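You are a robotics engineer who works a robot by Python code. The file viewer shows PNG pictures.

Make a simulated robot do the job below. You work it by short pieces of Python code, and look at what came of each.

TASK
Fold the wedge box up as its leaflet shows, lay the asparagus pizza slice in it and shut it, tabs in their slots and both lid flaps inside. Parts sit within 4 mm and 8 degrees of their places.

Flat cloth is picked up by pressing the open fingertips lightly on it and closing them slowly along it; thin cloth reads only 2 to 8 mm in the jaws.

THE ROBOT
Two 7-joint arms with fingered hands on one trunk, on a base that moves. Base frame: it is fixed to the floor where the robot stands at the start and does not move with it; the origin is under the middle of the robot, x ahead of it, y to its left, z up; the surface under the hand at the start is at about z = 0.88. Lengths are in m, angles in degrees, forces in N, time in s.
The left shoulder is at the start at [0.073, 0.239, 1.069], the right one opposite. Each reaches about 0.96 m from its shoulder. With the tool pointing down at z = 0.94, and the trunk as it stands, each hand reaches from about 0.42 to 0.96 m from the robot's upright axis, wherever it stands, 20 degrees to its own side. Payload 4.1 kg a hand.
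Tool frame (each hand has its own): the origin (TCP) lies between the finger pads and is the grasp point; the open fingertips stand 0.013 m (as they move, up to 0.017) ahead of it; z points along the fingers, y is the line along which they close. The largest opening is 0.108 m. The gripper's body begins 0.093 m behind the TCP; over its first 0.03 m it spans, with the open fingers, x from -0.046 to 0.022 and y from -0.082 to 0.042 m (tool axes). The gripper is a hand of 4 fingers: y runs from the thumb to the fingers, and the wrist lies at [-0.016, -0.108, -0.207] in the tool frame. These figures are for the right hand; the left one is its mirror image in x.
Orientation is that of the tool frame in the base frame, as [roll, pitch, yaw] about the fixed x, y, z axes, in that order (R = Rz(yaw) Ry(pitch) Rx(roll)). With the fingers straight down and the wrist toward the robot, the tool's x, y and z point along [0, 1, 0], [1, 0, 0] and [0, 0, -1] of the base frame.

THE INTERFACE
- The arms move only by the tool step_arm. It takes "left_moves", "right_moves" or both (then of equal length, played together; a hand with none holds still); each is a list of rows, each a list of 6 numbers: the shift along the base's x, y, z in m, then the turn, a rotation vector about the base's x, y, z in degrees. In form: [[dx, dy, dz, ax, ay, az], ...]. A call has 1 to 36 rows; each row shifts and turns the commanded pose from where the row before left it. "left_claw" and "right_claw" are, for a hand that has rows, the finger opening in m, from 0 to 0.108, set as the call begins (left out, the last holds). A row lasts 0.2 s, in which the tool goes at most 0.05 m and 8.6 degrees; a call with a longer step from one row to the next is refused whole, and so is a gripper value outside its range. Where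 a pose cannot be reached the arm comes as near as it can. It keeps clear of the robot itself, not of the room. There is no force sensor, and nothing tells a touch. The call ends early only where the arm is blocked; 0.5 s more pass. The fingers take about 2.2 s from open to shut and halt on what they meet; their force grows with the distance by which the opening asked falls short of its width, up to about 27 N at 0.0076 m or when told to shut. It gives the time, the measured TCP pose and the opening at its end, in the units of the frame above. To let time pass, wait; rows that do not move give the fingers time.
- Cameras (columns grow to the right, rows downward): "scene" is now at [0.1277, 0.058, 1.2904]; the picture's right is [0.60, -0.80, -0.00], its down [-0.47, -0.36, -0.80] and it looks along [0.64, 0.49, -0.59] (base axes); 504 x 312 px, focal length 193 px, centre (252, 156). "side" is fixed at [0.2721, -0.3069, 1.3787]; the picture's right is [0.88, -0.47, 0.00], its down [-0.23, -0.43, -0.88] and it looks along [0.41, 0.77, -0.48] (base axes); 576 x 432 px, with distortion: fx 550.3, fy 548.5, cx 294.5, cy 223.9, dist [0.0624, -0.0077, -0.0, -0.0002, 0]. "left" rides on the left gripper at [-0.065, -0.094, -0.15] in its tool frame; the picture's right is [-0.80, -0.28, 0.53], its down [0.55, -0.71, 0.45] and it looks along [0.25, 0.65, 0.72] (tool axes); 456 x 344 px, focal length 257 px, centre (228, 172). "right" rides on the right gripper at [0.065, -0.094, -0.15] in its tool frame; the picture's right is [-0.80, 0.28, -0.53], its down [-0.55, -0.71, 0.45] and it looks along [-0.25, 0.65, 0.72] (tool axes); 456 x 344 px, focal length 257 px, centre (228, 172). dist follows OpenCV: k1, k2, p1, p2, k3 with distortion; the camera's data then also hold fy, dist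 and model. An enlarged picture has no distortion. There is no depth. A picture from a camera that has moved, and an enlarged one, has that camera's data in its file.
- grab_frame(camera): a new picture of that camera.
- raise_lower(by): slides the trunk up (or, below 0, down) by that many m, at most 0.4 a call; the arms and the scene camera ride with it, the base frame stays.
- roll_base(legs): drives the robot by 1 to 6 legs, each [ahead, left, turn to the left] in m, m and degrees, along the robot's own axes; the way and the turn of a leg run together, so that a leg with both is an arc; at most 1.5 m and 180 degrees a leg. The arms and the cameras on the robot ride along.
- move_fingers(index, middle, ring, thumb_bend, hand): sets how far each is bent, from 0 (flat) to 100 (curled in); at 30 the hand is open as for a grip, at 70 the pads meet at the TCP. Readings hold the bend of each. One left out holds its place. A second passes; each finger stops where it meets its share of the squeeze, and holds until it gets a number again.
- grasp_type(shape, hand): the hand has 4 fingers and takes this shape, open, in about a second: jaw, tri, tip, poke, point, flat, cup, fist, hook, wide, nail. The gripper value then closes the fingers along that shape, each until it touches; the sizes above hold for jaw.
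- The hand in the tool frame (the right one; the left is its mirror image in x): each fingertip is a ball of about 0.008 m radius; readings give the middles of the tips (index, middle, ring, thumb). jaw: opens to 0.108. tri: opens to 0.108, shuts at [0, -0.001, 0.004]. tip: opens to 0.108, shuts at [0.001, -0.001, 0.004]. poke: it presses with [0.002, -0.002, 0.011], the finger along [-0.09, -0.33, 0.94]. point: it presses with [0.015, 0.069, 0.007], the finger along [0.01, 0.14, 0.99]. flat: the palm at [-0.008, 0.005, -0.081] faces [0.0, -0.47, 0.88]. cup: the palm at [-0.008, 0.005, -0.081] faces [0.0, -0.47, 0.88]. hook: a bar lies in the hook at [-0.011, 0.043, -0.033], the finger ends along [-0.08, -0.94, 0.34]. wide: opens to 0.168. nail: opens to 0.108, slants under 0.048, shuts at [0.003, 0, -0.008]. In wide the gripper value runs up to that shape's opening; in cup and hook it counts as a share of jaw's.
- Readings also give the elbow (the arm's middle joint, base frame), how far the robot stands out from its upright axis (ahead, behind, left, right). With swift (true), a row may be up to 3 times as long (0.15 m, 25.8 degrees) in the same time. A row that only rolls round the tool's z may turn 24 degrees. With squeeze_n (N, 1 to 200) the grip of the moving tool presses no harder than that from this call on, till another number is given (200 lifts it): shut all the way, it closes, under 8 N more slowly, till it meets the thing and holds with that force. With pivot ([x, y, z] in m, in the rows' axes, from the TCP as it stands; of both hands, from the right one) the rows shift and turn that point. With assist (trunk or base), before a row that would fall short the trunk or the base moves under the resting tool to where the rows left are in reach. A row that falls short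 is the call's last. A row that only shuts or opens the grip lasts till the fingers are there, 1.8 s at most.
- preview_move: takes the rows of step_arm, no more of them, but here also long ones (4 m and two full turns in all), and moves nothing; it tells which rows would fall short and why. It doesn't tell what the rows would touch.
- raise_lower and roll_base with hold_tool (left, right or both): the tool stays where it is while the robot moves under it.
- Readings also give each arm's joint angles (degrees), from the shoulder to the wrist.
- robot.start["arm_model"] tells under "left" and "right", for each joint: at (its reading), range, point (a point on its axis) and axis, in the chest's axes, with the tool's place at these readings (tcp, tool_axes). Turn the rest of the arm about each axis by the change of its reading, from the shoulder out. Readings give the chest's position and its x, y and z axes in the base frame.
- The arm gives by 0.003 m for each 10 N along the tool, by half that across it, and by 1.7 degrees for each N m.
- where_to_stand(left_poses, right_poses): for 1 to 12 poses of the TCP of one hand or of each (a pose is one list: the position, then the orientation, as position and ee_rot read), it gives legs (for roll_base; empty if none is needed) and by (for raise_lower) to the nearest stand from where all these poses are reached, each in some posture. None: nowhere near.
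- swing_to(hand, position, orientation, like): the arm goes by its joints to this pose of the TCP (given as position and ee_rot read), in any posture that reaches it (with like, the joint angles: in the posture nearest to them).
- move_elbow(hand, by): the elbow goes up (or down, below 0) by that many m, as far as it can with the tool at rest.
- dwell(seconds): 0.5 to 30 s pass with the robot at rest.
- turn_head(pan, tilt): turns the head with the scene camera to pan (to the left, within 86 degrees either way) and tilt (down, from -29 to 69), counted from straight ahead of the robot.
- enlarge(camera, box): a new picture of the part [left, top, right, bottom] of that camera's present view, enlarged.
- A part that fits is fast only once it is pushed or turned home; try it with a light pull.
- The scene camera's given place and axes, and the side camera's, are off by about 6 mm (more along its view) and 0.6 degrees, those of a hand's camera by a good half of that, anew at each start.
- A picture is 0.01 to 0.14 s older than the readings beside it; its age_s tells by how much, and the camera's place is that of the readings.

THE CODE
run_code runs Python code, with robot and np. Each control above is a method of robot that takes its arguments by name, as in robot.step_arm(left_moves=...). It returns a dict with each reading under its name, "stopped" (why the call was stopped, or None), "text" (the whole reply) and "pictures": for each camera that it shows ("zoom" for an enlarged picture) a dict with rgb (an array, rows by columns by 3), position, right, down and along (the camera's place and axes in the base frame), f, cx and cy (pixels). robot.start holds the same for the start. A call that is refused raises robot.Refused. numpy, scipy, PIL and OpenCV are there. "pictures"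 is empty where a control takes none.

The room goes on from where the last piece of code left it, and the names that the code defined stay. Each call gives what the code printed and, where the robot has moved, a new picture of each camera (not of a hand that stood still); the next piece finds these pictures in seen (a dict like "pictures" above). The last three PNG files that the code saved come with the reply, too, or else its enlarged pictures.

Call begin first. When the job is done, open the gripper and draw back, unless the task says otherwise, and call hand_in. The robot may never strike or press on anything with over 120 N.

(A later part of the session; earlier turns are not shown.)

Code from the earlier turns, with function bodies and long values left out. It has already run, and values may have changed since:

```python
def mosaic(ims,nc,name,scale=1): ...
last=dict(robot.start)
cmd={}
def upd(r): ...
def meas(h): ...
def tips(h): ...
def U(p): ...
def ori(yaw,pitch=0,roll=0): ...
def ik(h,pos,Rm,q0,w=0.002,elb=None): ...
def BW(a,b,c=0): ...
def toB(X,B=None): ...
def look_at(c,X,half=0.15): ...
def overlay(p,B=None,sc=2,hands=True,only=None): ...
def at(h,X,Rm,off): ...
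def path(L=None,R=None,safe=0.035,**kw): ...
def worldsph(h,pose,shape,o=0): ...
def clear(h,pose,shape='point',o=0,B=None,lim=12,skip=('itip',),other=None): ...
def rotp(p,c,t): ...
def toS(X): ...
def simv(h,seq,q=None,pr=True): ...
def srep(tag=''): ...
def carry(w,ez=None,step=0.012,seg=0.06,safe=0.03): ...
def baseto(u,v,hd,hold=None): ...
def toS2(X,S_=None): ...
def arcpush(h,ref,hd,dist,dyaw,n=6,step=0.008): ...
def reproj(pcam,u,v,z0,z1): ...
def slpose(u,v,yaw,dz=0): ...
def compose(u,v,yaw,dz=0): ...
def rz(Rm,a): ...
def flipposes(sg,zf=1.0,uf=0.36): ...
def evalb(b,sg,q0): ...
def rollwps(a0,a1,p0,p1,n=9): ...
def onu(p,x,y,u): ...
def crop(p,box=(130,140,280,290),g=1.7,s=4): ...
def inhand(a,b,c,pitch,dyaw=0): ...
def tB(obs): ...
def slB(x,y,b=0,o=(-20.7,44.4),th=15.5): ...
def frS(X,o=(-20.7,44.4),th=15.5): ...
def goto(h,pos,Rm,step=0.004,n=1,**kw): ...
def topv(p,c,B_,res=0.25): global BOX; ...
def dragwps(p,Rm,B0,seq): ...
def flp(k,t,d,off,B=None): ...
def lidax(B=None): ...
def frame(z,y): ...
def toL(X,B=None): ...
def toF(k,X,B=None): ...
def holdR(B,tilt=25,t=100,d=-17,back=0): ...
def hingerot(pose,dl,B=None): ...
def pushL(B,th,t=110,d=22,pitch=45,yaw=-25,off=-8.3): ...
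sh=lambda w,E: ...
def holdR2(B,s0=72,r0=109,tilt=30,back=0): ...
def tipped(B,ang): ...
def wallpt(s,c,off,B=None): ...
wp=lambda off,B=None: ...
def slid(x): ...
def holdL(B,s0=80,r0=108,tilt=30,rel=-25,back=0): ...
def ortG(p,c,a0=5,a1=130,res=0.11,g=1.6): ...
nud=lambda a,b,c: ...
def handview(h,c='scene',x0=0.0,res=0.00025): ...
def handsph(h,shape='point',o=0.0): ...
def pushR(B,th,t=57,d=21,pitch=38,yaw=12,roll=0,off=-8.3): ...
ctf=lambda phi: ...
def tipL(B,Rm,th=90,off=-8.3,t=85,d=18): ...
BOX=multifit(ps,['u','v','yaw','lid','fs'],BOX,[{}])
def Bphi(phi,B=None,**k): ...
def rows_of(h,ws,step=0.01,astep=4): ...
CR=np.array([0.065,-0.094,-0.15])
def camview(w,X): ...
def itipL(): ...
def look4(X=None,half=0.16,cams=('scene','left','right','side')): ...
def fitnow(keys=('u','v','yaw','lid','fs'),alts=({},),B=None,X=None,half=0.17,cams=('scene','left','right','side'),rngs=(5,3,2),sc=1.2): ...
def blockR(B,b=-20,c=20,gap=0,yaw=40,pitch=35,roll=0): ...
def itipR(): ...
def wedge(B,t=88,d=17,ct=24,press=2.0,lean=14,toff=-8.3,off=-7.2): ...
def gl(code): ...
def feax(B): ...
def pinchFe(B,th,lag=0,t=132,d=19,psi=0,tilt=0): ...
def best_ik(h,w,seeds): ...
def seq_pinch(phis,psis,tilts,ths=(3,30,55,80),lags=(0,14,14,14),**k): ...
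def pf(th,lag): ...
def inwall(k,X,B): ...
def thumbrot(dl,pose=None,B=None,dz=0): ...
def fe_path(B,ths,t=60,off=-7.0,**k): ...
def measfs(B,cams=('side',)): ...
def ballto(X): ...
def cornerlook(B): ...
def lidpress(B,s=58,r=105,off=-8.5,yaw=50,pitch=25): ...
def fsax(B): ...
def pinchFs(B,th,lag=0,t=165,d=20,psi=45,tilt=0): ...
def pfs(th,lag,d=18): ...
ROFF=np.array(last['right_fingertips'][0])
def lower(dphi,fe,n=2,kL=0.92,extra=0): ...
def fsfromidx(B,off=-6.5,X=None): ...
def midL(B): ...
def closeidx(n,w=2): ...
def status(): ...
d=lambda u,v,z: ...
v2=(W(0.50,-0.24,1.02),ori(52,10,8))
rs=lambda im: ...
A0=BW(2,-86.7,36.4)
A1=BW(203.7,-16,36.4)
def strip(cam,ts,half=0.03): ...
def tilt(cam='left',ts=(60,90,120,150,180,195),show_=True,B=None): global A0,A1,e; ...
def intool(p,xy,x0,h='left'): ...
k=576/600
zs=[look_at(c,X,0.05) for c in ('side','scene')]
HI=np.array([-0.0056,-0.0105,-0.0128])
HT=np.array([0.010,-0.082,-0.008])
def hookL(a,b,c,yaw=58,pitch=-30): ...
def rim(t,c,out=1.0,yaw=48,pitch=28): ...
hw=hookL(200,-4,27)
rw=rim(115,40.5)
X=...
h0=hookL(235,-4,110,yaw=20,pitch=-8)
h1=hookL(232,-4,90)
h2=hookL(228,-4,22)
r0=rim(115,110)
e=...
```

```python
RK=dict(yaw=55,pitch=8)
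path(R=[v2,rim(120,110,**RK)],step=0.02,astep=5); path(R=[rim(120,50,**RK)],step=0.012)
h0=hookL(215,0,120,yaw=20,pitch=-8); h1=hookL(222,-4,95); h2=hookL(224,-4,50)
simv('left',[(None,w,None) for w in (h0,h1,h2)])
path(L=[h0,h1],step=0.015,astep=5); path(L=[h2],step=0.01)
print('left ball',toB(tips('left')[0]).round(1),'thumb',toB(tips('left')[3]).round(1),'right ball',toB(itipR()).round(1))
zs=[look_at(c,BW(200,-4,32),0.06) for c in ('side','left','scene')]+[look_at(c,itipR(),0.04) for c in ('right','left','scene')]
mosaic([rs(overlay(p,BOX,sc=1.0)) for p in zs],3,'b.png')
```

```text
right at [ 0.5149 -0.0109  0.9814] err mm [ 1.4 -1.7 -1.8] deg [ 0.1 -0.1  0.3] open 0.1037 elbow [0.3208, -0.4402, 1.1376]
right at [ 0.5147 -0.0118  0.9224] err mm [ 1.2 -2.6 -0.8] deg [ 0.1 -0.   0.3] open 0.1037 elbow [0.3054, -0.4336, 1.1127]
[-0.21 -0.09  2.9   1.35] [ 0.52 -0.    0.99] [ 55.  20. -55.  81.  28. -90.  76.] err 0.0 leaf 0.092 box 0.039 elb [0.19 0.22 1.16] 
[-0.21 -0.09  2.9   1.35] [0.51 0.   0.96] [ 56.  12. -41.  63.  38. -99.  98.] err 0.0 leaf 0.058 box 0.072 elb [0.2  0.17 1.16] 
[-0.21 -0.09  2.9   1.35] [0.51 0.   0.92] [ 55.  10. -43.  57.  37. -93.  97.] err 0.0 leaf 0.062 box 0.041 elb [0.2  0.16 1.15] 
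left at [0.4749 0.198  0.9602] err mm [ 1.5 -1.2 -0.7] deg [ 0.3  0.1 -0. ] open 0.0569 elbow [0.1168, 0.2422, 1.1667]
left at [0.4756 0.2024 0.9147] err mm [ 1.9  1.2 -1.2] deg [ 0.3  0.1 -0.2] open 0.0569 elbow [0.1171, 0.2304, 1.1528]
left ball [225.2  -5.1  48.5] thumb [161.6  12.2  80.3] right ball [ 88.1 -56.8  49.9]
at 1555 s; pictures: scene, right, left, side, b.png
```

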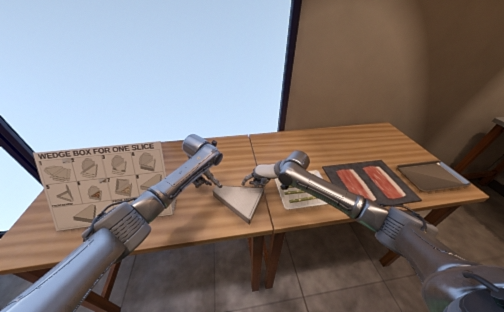

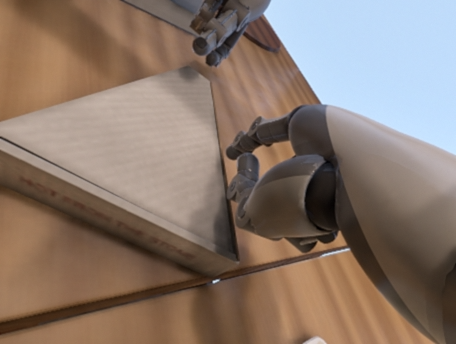

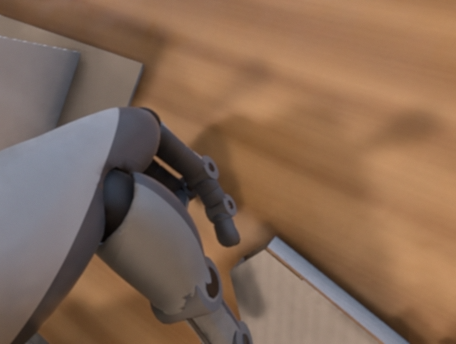

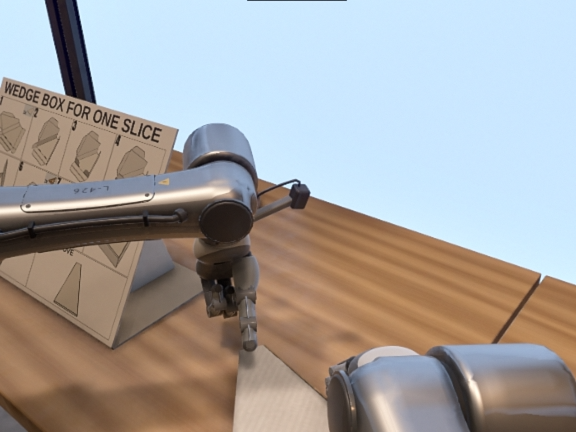

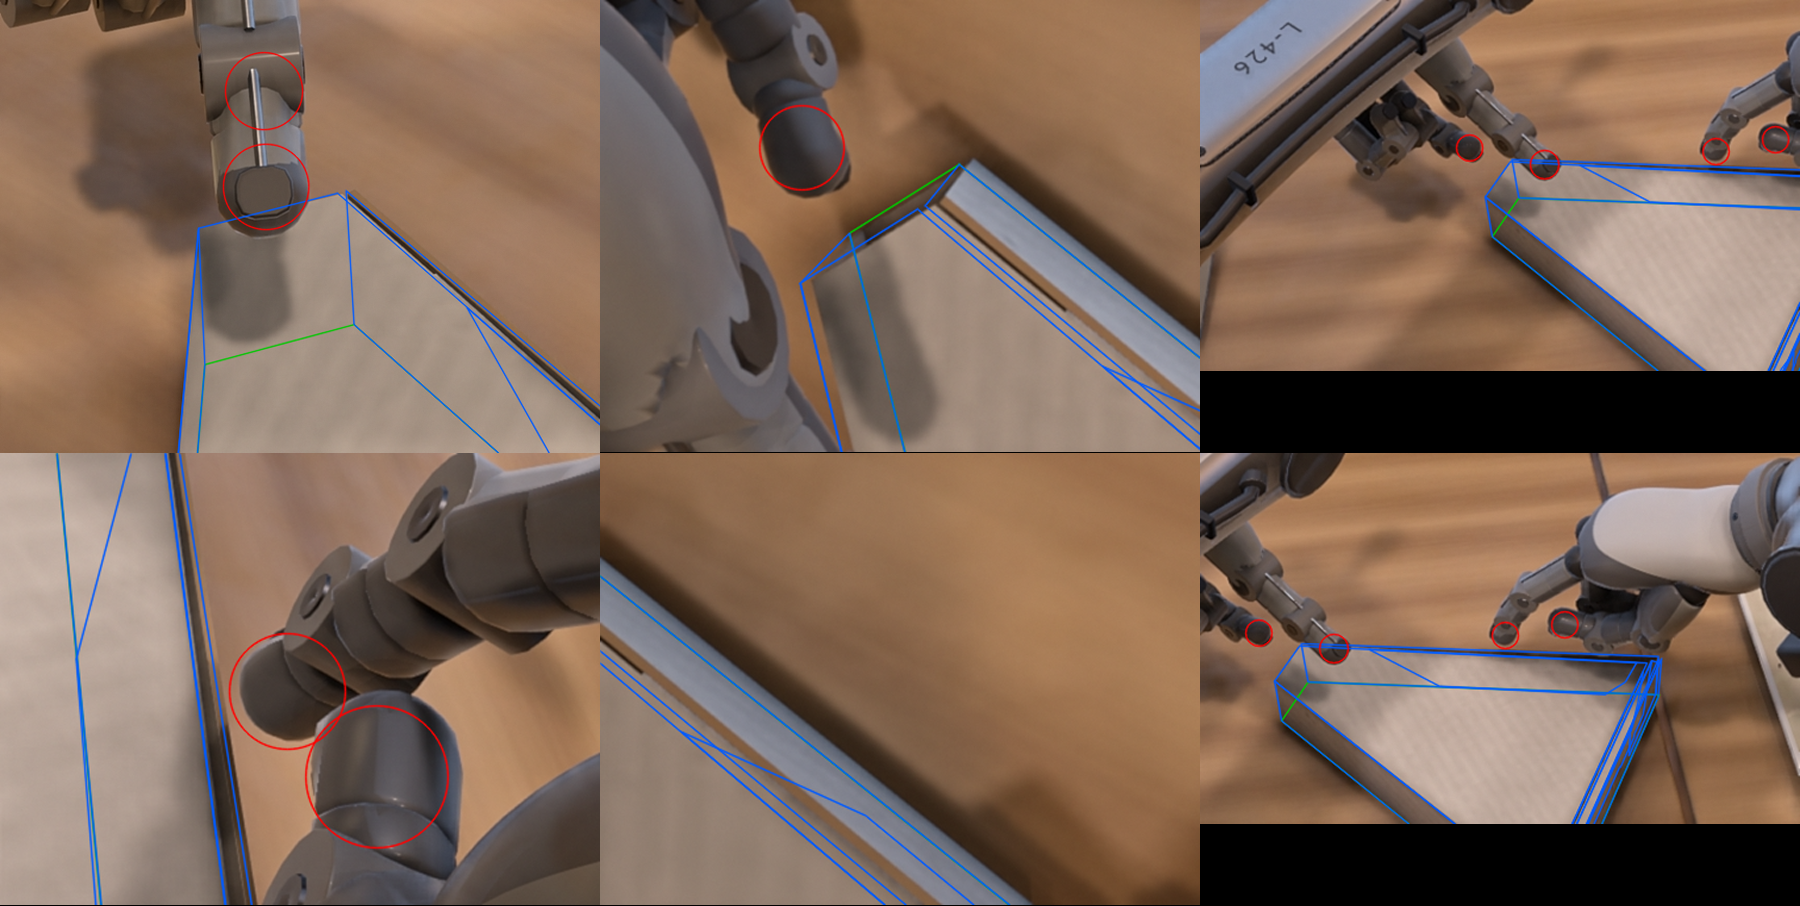

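```python
path(R=[rim(120,42,**RK)],step=0.003)
path(L=[hookL(222,-5,21)],step=0.006)
print('left ball',toB(tips('left')[0]).round(1),'thumb',toB(tips('left')[3]).round(1),'right ball',toB(itipR()).round(1),round(inwall('wr',itipR(),BOX),1),last['right_fingertips'][0])
def views():
    zs=[look_at(c,BW(200,-4,32),0.05) for c in ('side','left','scene')]+[look_at('right',itipR(),0.03),look_at('right',BW(200,-4,32),0.05),look_at('scene',itipR(),0.04)]
    mosaic([rs(p['rgb']) for p in zs],3,'b.png'); return zs
zs=views()
tilt('right',ts=(40,60,80,150,170,190),show_=False)
```

```text
right at [ 0.5143 -0.011   0.9151] err mm [ 0.8 -1.8 -0.1] deg [ 0.1 -0.   0.3] open 0.1037 elbow [0.3036, -0.4319, 1.1105]
left at [0.4756 0.1998 0.8854] err mm [ 1.2  0.7 -1.5] deg [ 0.3  0.1 -0.1] open 0.0569 elbow [0.1162, 0.2186, 1.1494]
left ball [222.6  -5.5  19.2] thumb [159.   11.7  51. ] right ball [ 89.  -56.3  42.7] -0.9 [0.0151, 0.067, 0.0]
widths [0.8  1.1  1.35 4.45 2.4  0.75] elev 48.4 tilt past level 1.23 corner mm 3.6
at 1557 s; pictures: scene, right, left, side, b.png
```

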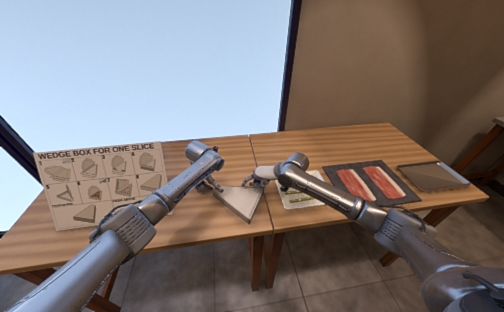

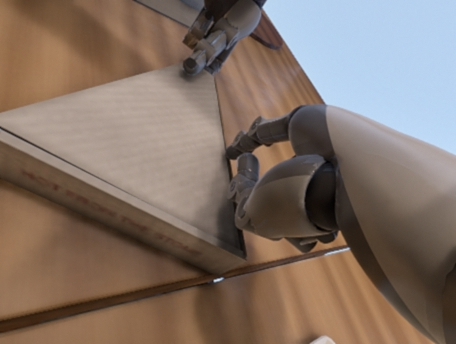

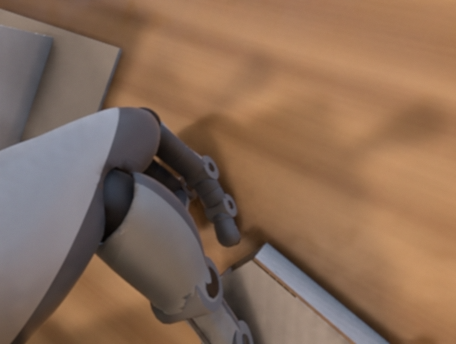

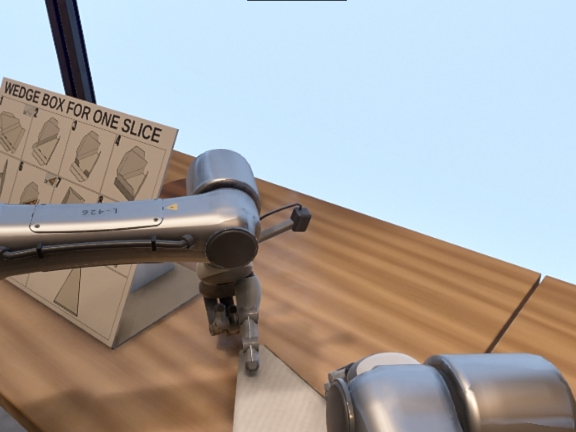

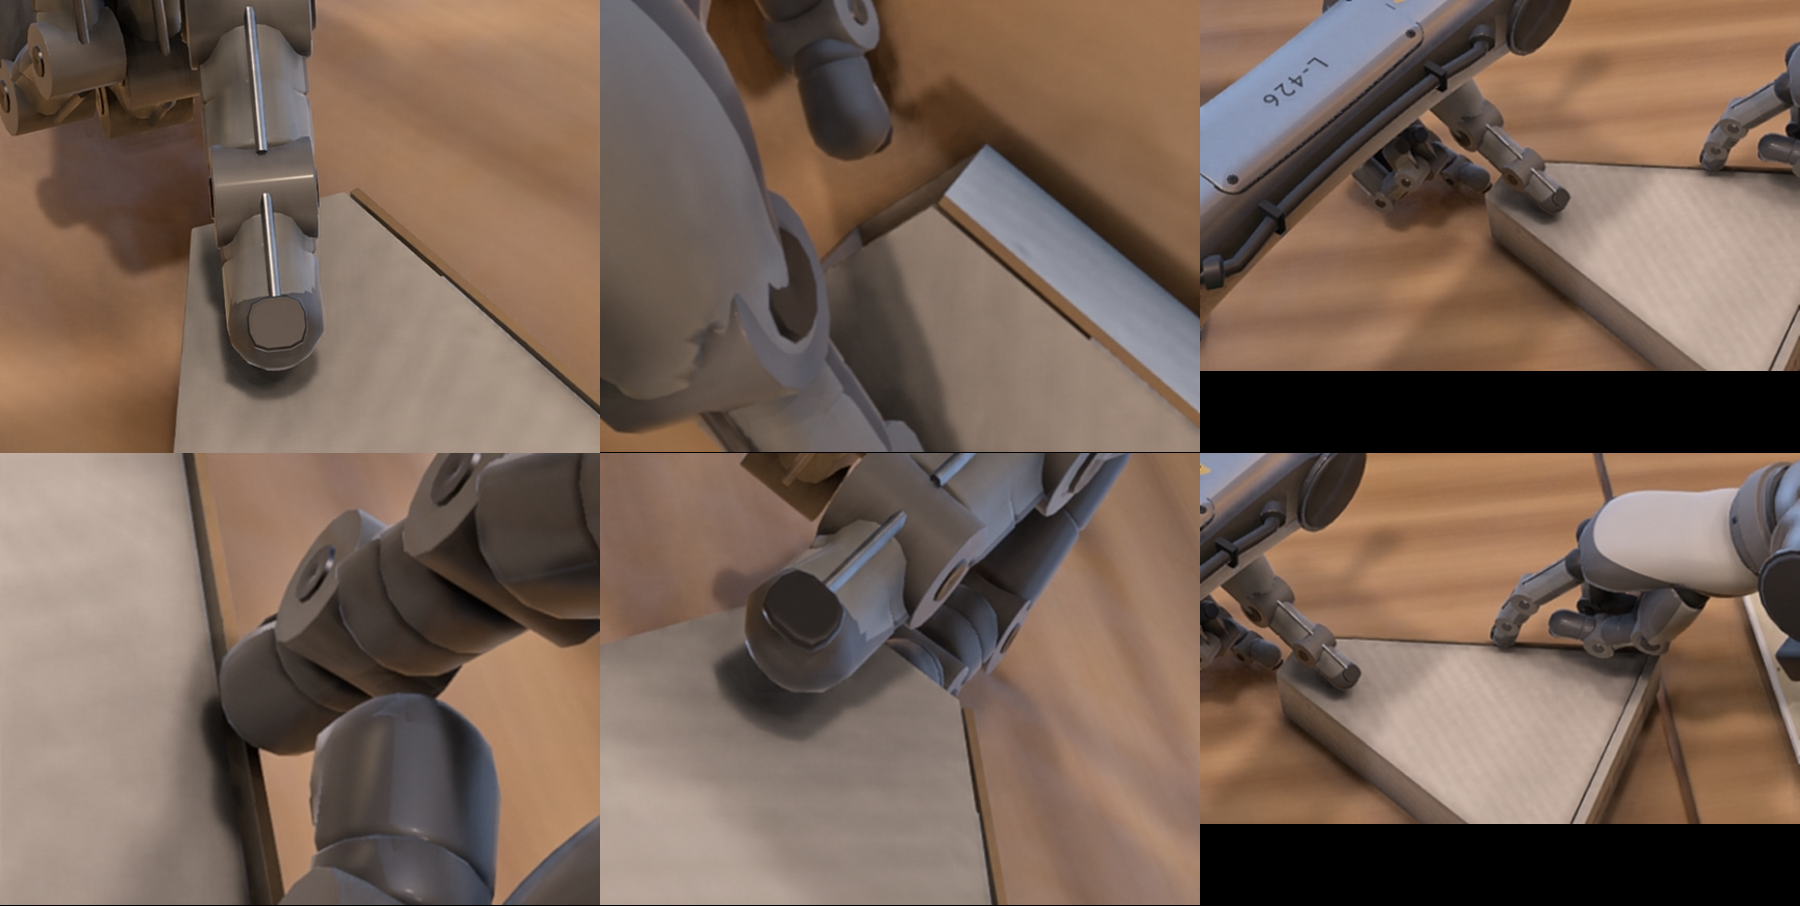

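```python
path(R=[rim(120,40.7,**RK)],step=0.002)
path(L=[hookL(215,-6.5,22.5),hookL(198.5,-6.5,22.5)],step=0.003)
print('left ball',toB(tips('left')[0]).round(1),'thumb',toB(tips('left')[3]).round(1),'right ball',toB(itipR()).round(1),round(inwall('wr',itipR(),BOX),1),last['right_fingertips'][0],last['left_fingertips'][0])
zs=views()
def w3():
    B=BOX; global A0,A1,e
    so=strip('right',(50,65,80,95),half=0.02); o=[]
    for t,S_,im,el in so:
        g=im.mean((1,2)); dg=np.gradient(g,S_); i0=g.argmin(); lo=dg[:max(i0,1)].argmin(); hi=i0+dg[i0:i0+70].argmax(); o.append(round(float(S_[hi]-S_[lo]),2))
    return o
e=(A0-A1)/np.linalg.norm(A0-A1); print(w3())
```

```text
right at [ 0.5145 -0.0107  0.9146] err mm [ 1.  -1.5  0.7] deg [ 0.2 -0.   0.3] open 0.1037 elbow [0.306, -0.4335, 1.1107]
left at [0.4743 0.1746 0.8862] err mm [ 1.5 -1.  -2.2] deg [ 0.3  0.1 -0.2] open 0.0569 elbow [0.113, 0.2126, 1.1426]
left ball [197.5  -7.4  20. ] thumb [133.9   9.8  51.8] right ball [ 89.7 -57.4  40.1] -2.1 [0.0148, 0.0674, -0.0003] [-0.0049, -0.0105, -0.0125]
[0.9, 1.15, 1.35, 1.45]
at 1560 s; pictures: scene, right, left, side, b.png
```

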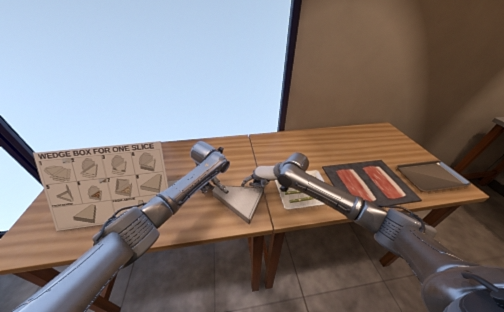

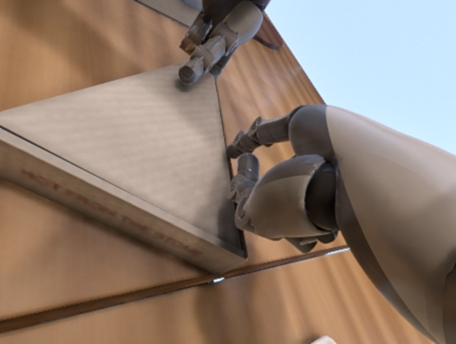

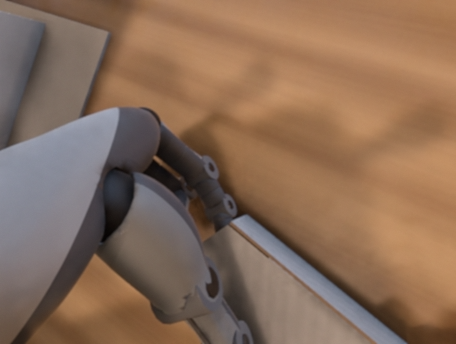

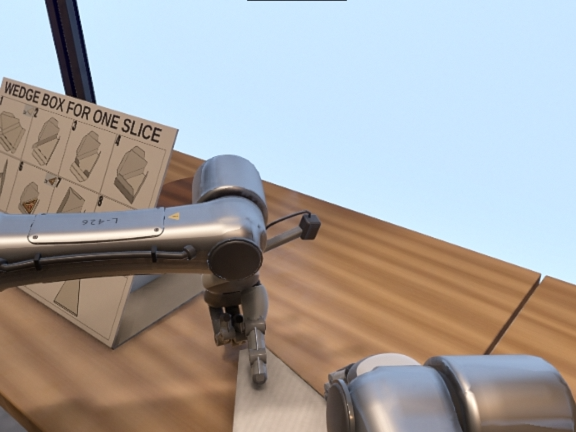

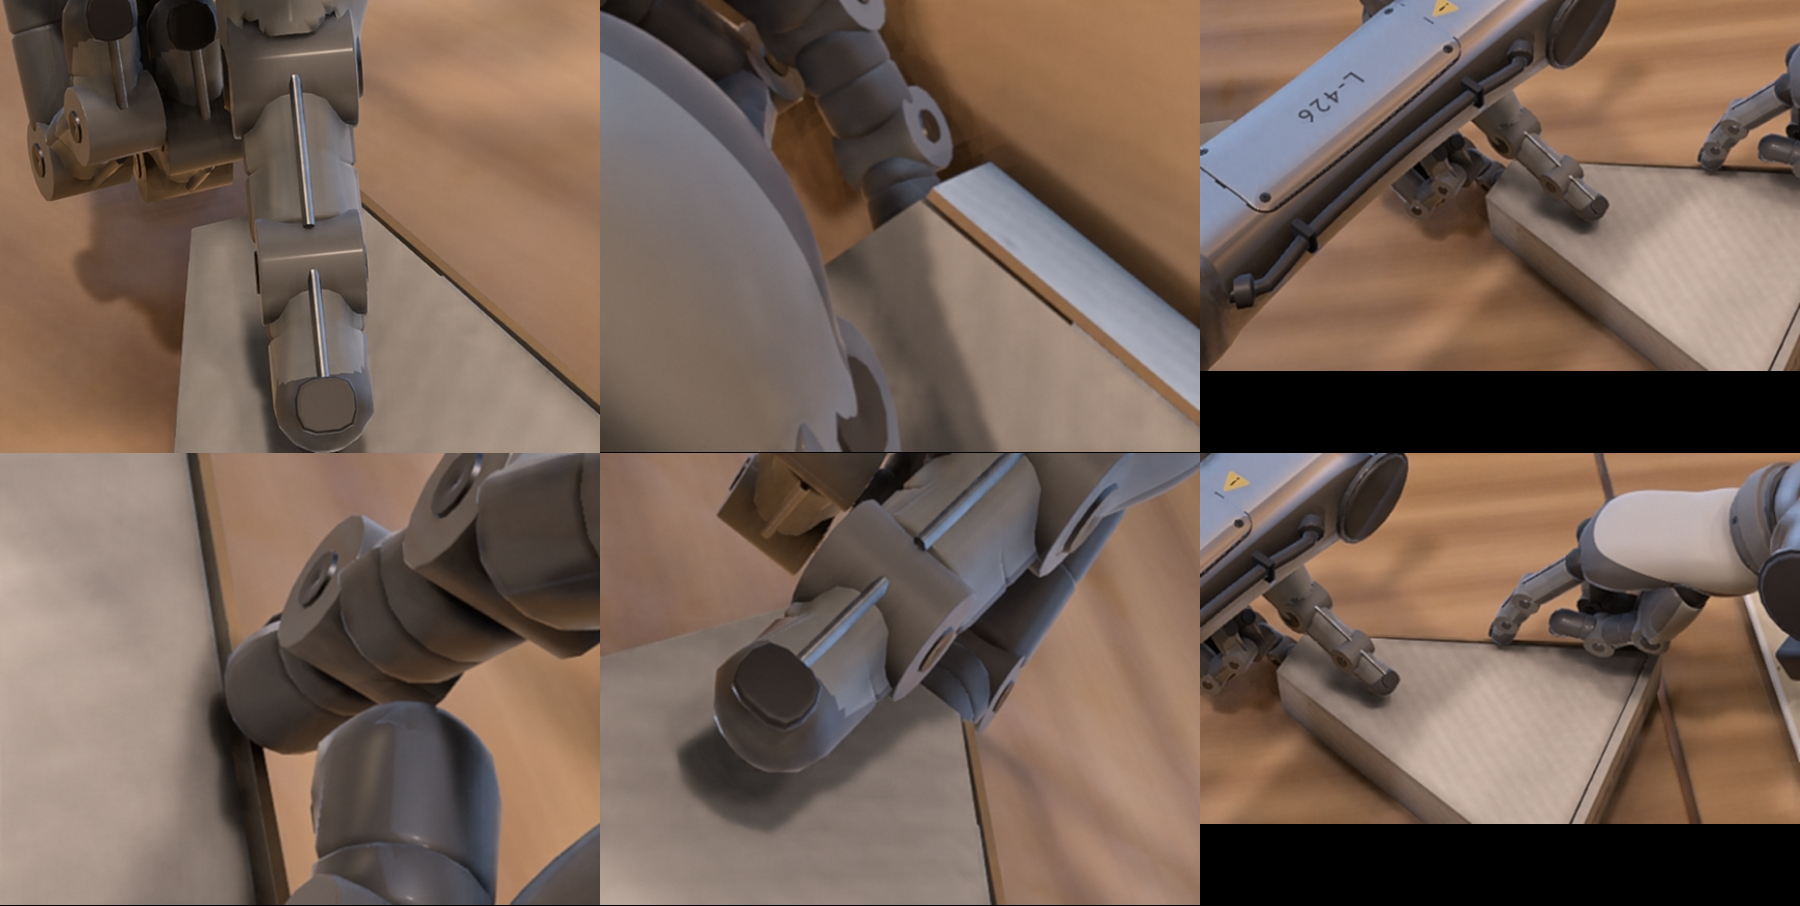

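```python
ims=[]
def snap():
    a=look_at('right',BW(40,-45,36),0.07)['rgb']; b=look_at('scene',BW(100,0,25),0.12)['rgb']; return rs(a),rs(b)
a,b=snap(); A_=[a]; B__=[b]
for c in (26,28,29.5,31):
    path(L=[hookL(198.5,-6.5,c)],step=0.0015)
    w=w3(); print(c,'ball',toB(tips('left')[0]).round(1),last['left_bend'][0],w,'right',toB(itipR()).round(1),last['right_bend'][0])
    a,b=snap(); A_.append(a); B__.append(b)
    if w[3]<1.15: break
mosaic([A_[0],A_[-2],A_[-1],B__[0],B__[-2],B__[-1]],3,'b.png')
```

```text
left at [0.4744 0.1754 0.8904] err mm [ 1.6 -0.2 -1.5] deg [ 0.3  0.1 -0.1] open 0.0569 elbow [0.1171, 0.2166, 1.1479]
26 ball [198.3  -7.4  24.2] 79.0 [0.95, 1.15, 1.3, 1.5] right [ 89.4 -57.4  41.5] 28.0
left at [0.474  0.1759 0.8918] err mm [ 1.2  0.3 -2.1] deg [ 0.3  0.1 -0.1] open 0.0577 elbow [0.1137, 0.2159, 1.148]
28 ball [197.6  -6.7  25.3] 79.0 [0.9, 1.15, 1.3, 1.5] right [ 89.4 -57.2  41.6] 27.0
left at [0.4736 0.1763 0.8944] err mm [ 0.8  0.7 -1. ] deg [ 0.3  0.1 -0.2] open 0.0558 elbow [0.1126, 0.2199, 1.1516]
29.5 ball [196.6  -6.3  29.9] 79.0 [0.95, 1.1, 1.3, 1.45] right [ 89.8 -56.7  41.8] 28.0
left at [0.474  0.1768 0.8955] err mm [ 1.2  1.2 -1.4] deg [ 0.3  0.1 -0.1] open 0.0582 elbow [0.1126, 0.2199, 1.1516]
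31 ball [199.3  -7.2  29.3] 79.0 [1.0, 1.2, 1.3, 1.5] right [ 92.3 -56.   40.7] 27.0
at 1565 s; pictures: scene, left, side, b.png
```

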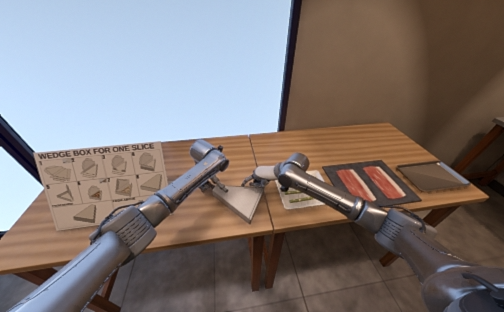

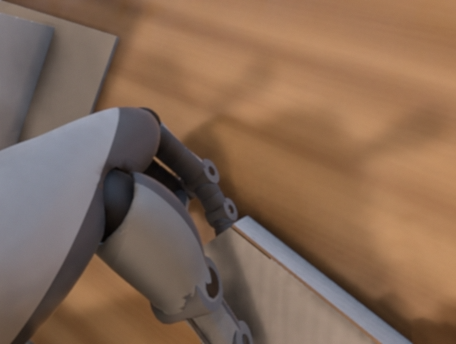

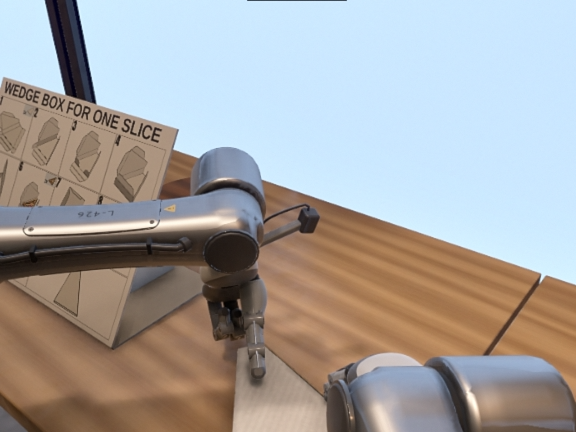

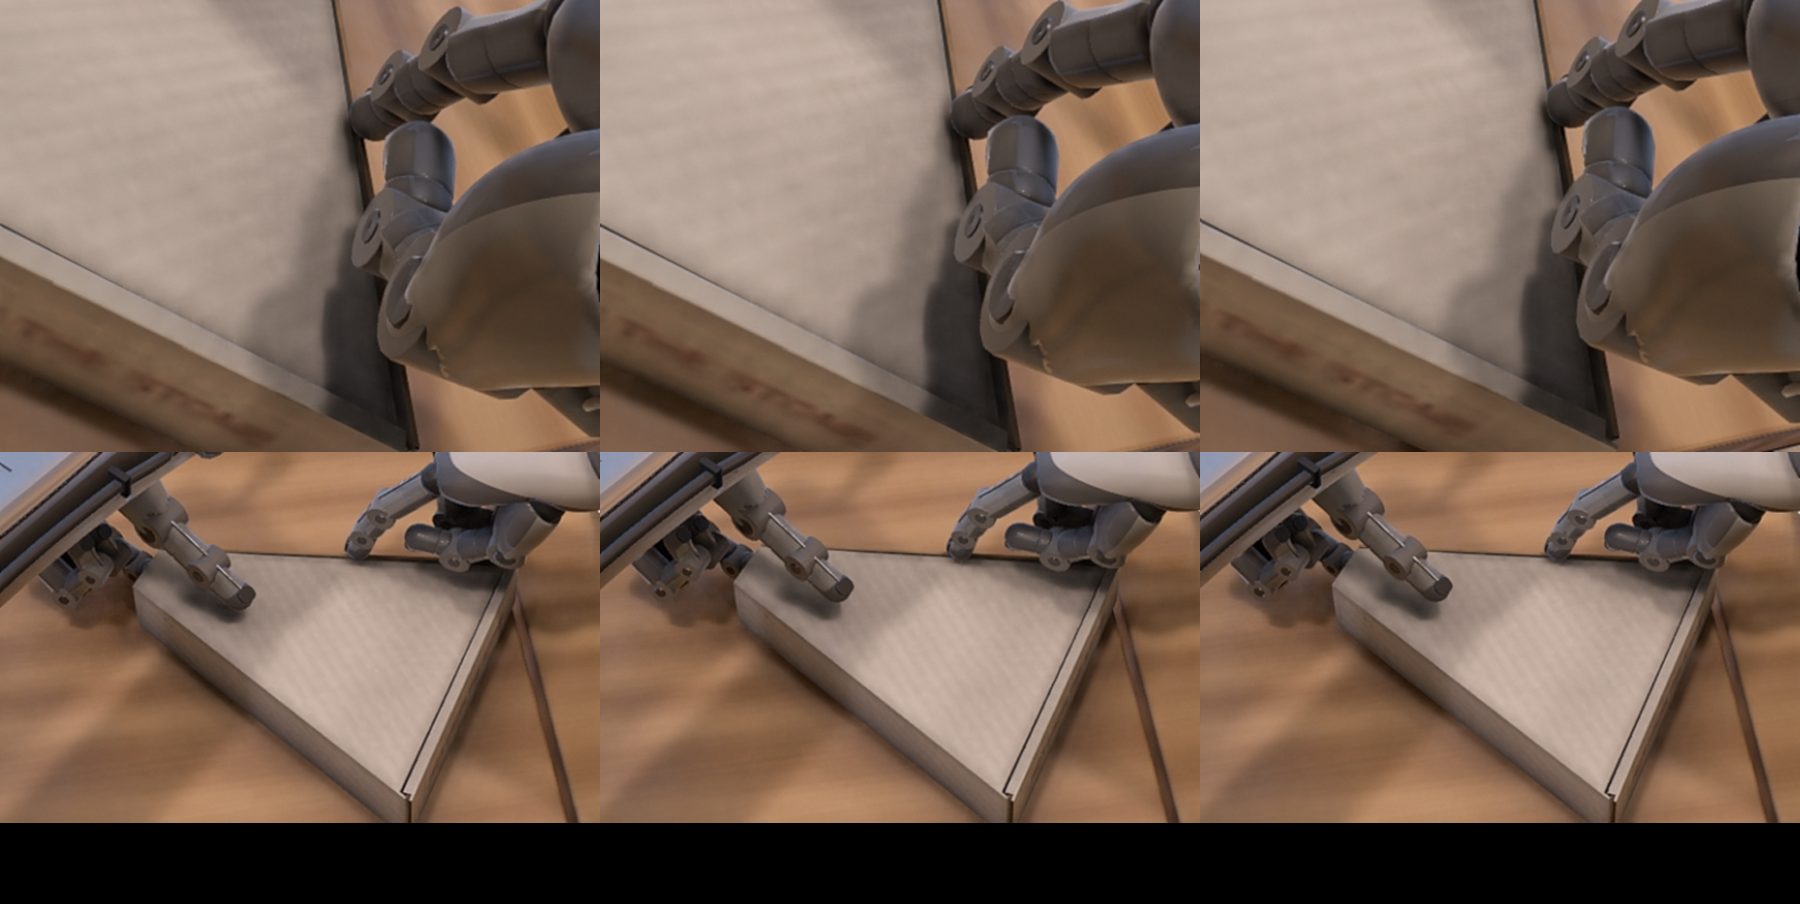

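```python
for c in (39.5,38.3):
    path(R=[rim(120,c,**RK)],step=0.0012)
    w=w3(); print(c,'ball',toB(tips('left')[0]).round(1),last['left_bend'][0],w,'right',toB(itipR()).round(1),last['right_bend'][0],last['right_fingertips'][0])
    a,b=snap(); A_.append(a); B__.append(b)
    if w[3]<1.15: break
mosaic([A_[0],A_[-2],A_[-1],B__[0],B__[-2],B__[-1]],3,'b.png')
```

```text
right at [ 0.5151 -0.0119  0.9118] err mm [ 1.6 -2.7 -0.9] deg [ 0.4 -0.1  0.4] open 0.0 elbow [0.3007, -0.4301, 1.1034]
39.5 ball [202.8  -8.   27.6] 78.0 [0.85, 1.05, 1.2, 1.4] right [ 88.  -58.2  39.4] 27.0 [0.0141, 0.0669, 0.0]
right at [ 0.5141 -0.0115  0.9146] err mm [ 0.6 -2.3  3.1] deg [ 0.8 -0.1  0.3] open 0.1037 elbow [0.3007, -0.4301, 1.1034]
38.3 ball [196.8  -7.   31.8] 80.0 [0.9, 1.05, 1.25, 1.35] right [ 87.9 -56.7  43.1] 28.0 [0.0146, 0.0666, -0.0005]
at 1566 s; pictures: scene, right, left, side, b.png
```

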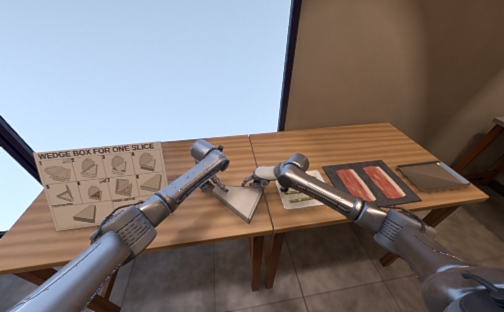

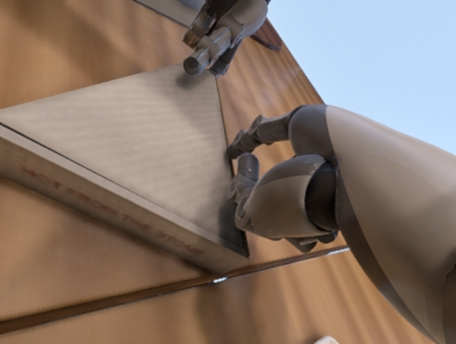

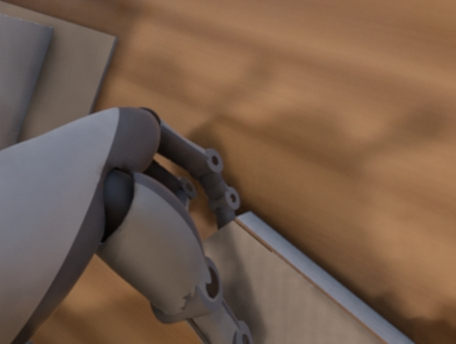

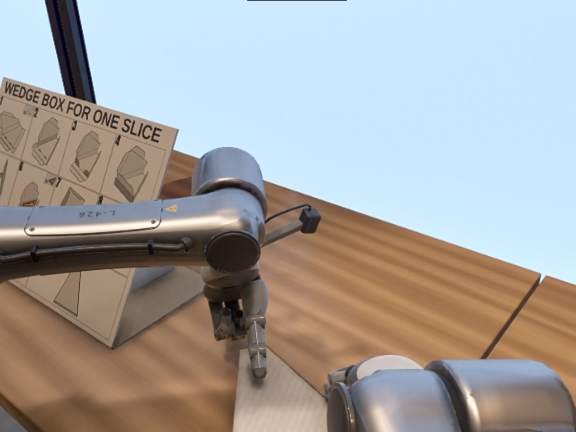

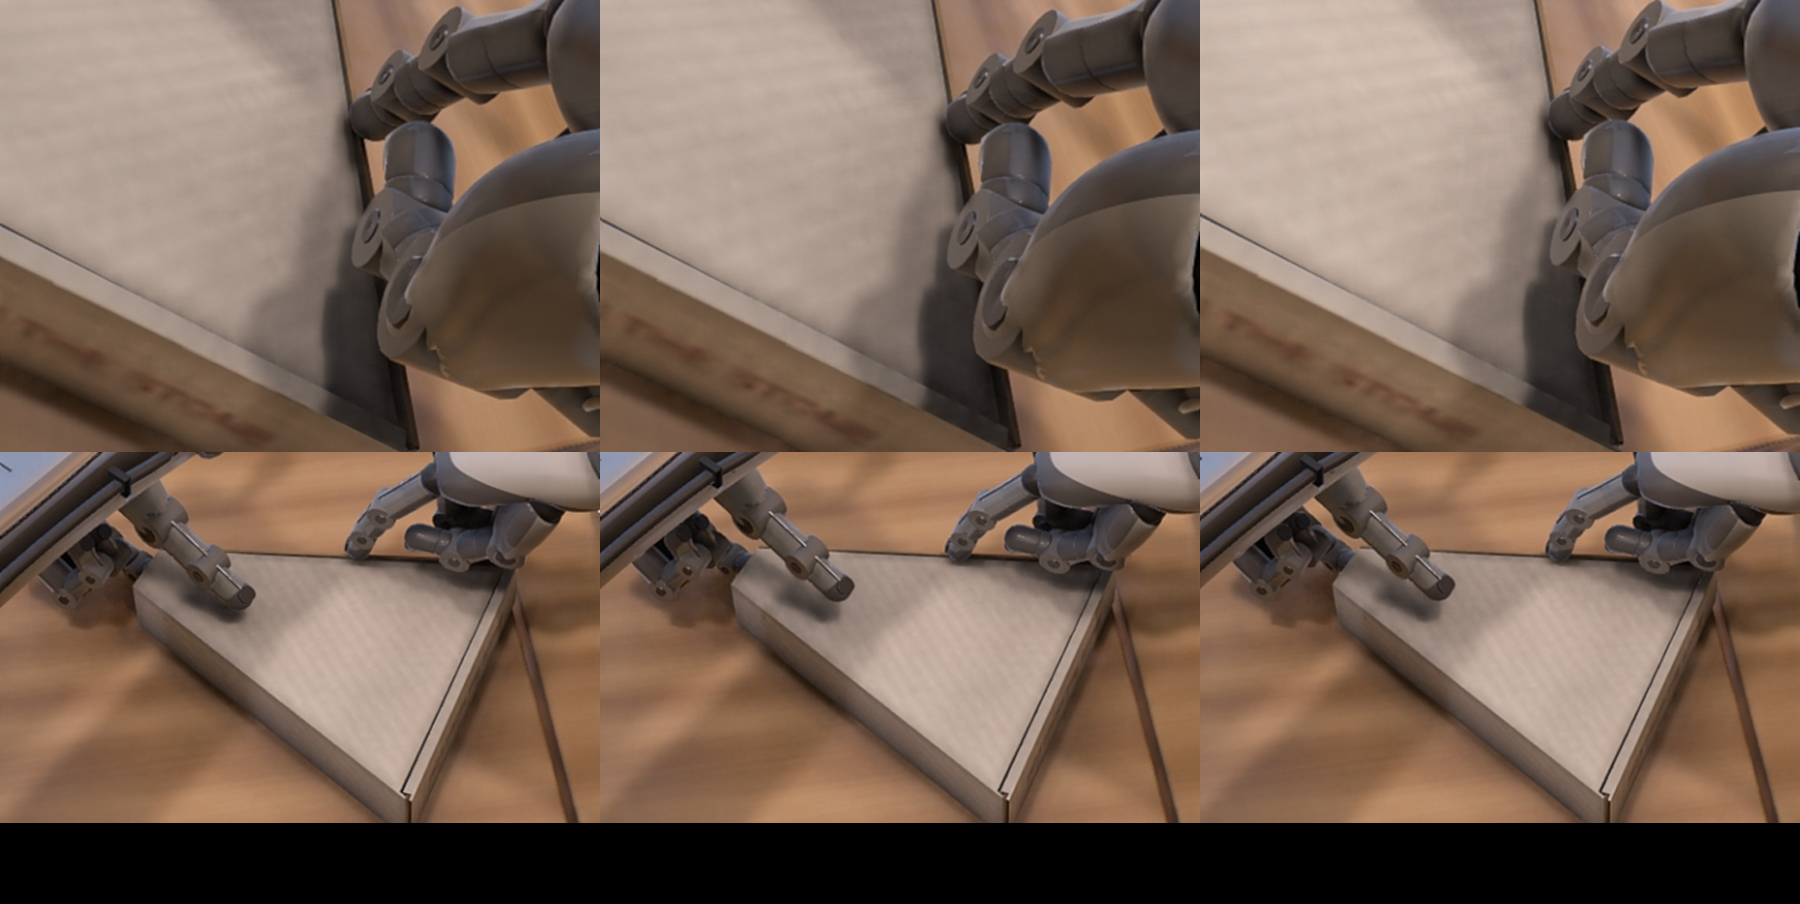

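```python
path(L=[hookL(198.5,-6.5,24.5)],R=[rim(120,41,**RK)],step=0.002)
for i in range(3):
    upd(robot.dwell(seconds=0.5)); print(toB(tips('left')[0]).round(1),last['left_bend'],'right',toB(itipR()).round(1),last['right_bend'][0])
print(w3())
a,b=snap(); mosaic([A_[0],a,B__[0],b],2,'a.png')
zs=views()
```

```text
left at [0.4718 0.1756 0.8874] err mm [-1. -0. -3.] deg [ 0.3  0.1 -0.2] open 0.0577 elbow [0.1161, 0.2125, 1.1459]
right at [ 0.5138 -0.0113  0.9141] err mm [ 0.3 -2.1 -0.1] deg [ 0.4 -0.1  0.3] open 0.1037 elbow [0.303, -0.433, 1.1094]
[198.3  -5.1  22.1] [79.0, 100.0, 100.0, 2.0] right [ 89.3 -55.7  42.3] 27.0
[198.3  -5.2  22.1] [79.0, 100.0, 100.0, 2.0] right [ 91.2 -55.8  40.1] 26.0
[198.4  -5.3  22. ] [79.0, 100.0, 100.0, 2.0] right [ 91.1 -56.9  41.1] 27.0
[0.9, 1.1, 1.25, 1.35]
at 1570 s; pictures: scene, left, side, a.png, b.png
```

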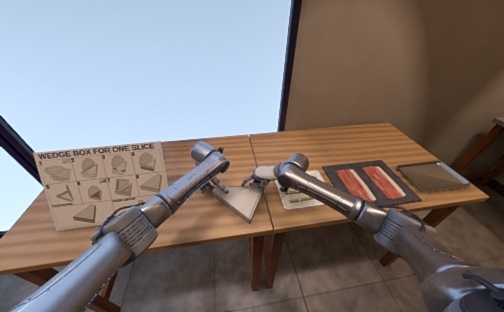

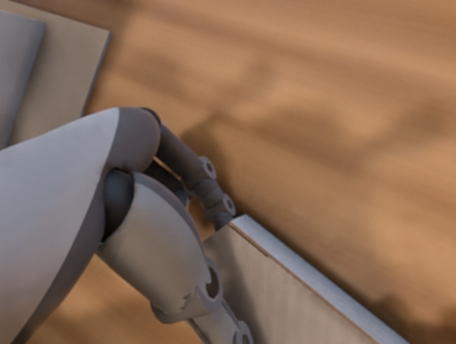

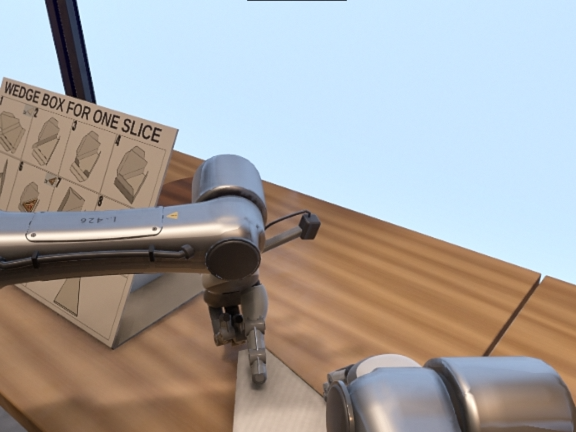

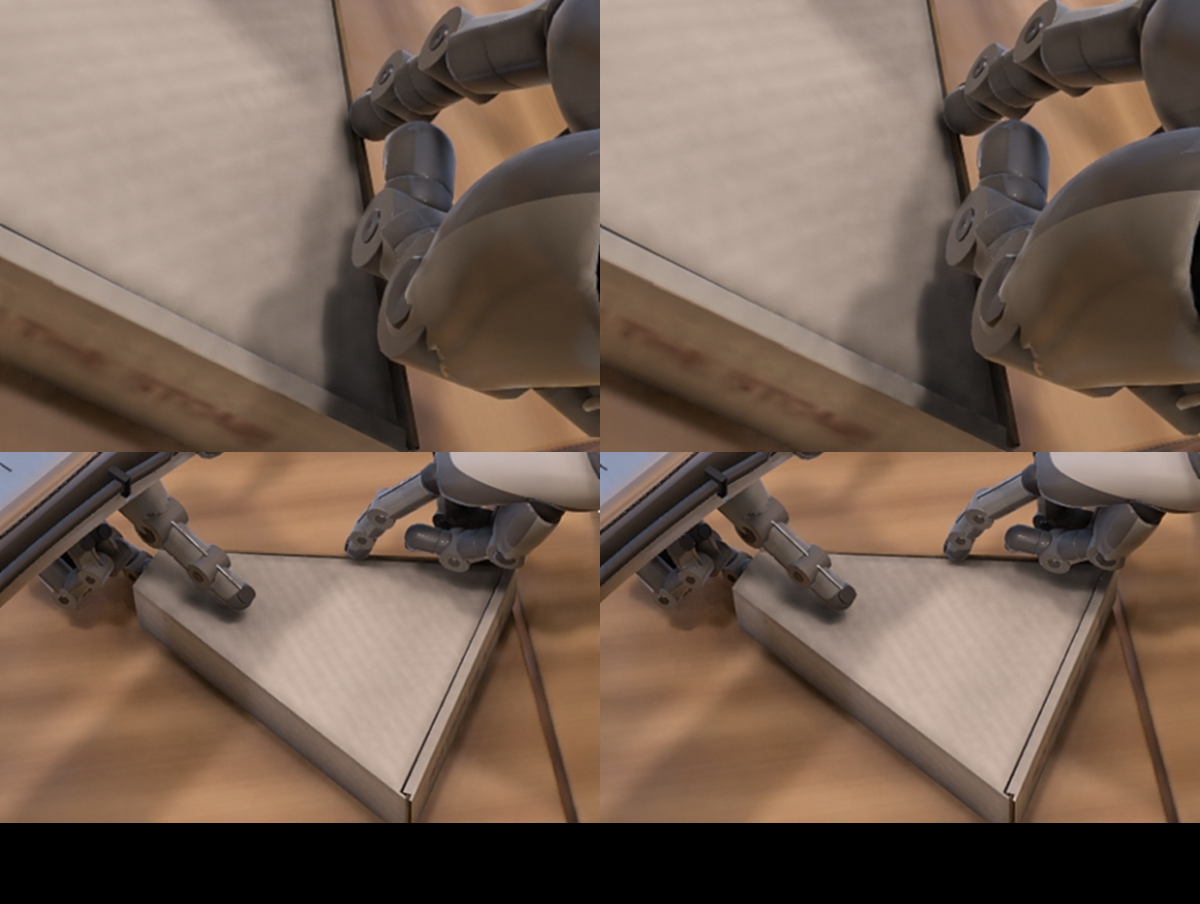

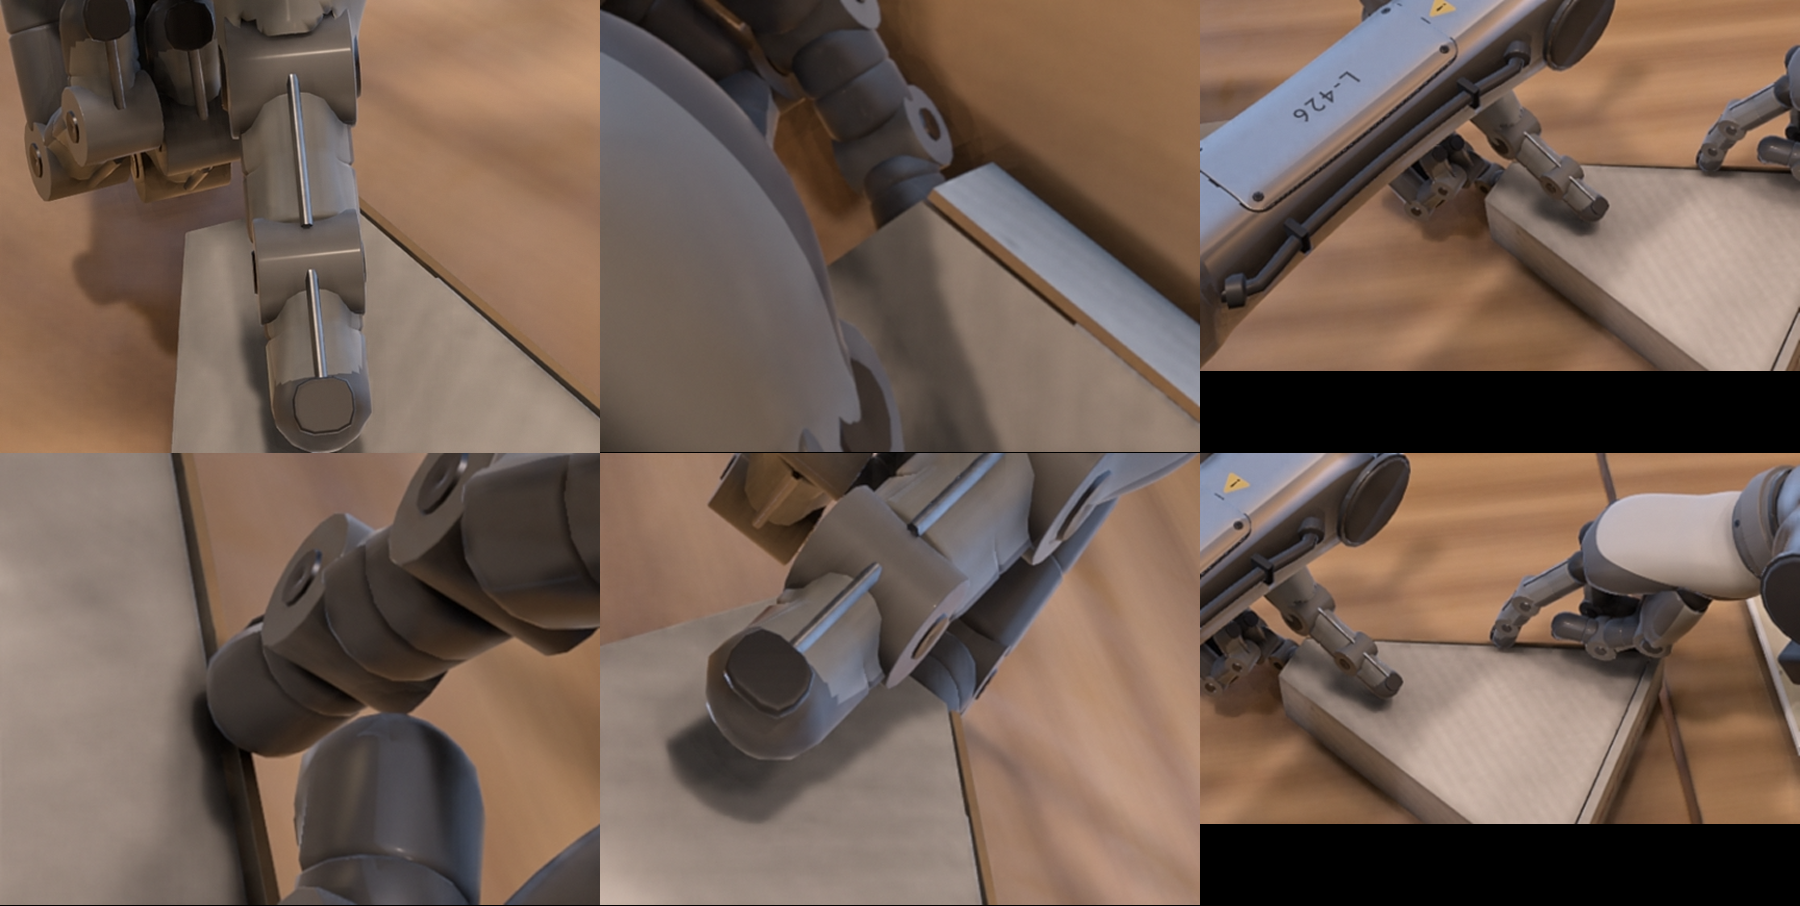

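```python
path(R=[rim(120,48,**RK)],step=0.004)
w=rim(85,41,**RK); print(clear('right',w,'point',0,BOX,lim=40,other=('left',cmd['left'],'jaw',0.108)))
lc=cmd['left'][0]+cmd['left'][1]@np.array([-0.065,-0.094,-0.15]); n_,X_s,r_=worldsph('right',w,'point',0); print('left cam gap',round(((np.linalg.norm(X_s-lc,axis=1)-r_).min())*1000))
path(R=[rim(85,48,out=1.5,**RK)],step=0.008); path(R=[rim(85,41,out=1.5,**RK)],step=0.0025)
print('right',toB(itipR()).round(1),round(inwall('wr',itipR(),BOX),1),last['right_bend'][0])
def wN(ts,cam='right'):
    so=strip(cam,ts,half=0.02); o=[]; rows=[]
    for t,S_,im,el in so:
        g=im.mean((1,2)); dg=np.gradient(g,S_); i0=g.argmin(); lo=dg[:max(i0,1)].argmin(); hi=i0+dg[i0:i0+70].argmax(); o.append(round(float(S_[hi]-S_[lo]),2)); rows.append(np.repeat(im[::-1],3,axis=1).astype(np.uint8))
    return o,rows
o,rows=wN((50,60,105,115,170,185,195)); print(o); mosaic(rows,7,'a.png')
zs=views()
```

```text
right at [ 0.5149 -0.0121  0.9203] err mm [ 1.4 -2.9 -0.9] deg [-0.  -0.1  0.3] open 0.1036 elbow [0.3043, -0.4312, 1.1137]
{'wr': ('index', 13), 'lid': ('index', 15), 'fs': ('index', 15), 'hand': ('itip', 'ttip', 42)}
left cam gap 117
right at [0.5093 0.0243 0.919 ] err mm [ 2.5 -0.9 -2.2] deg [-0.1 -0.1  0.3] open 0.1036 elbow [0.3069, -0.4033, 1.1046]
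right at [0.5075 0.0225 0.9136] err mm [ 0.7 -2.7 -0.6] deg [ 0.1 -0.1  0.3] open 0.1036 elbow [0.3058, -0.405, 1.1031]
right [122.8 -45.1  40.4] -1.5 28.0
[0.9, 1.05, 3.05, 2.65, 3.0, 2.35, 2.4]
at 1573 s; pictures: scene, right, side, a.png, b.png
```

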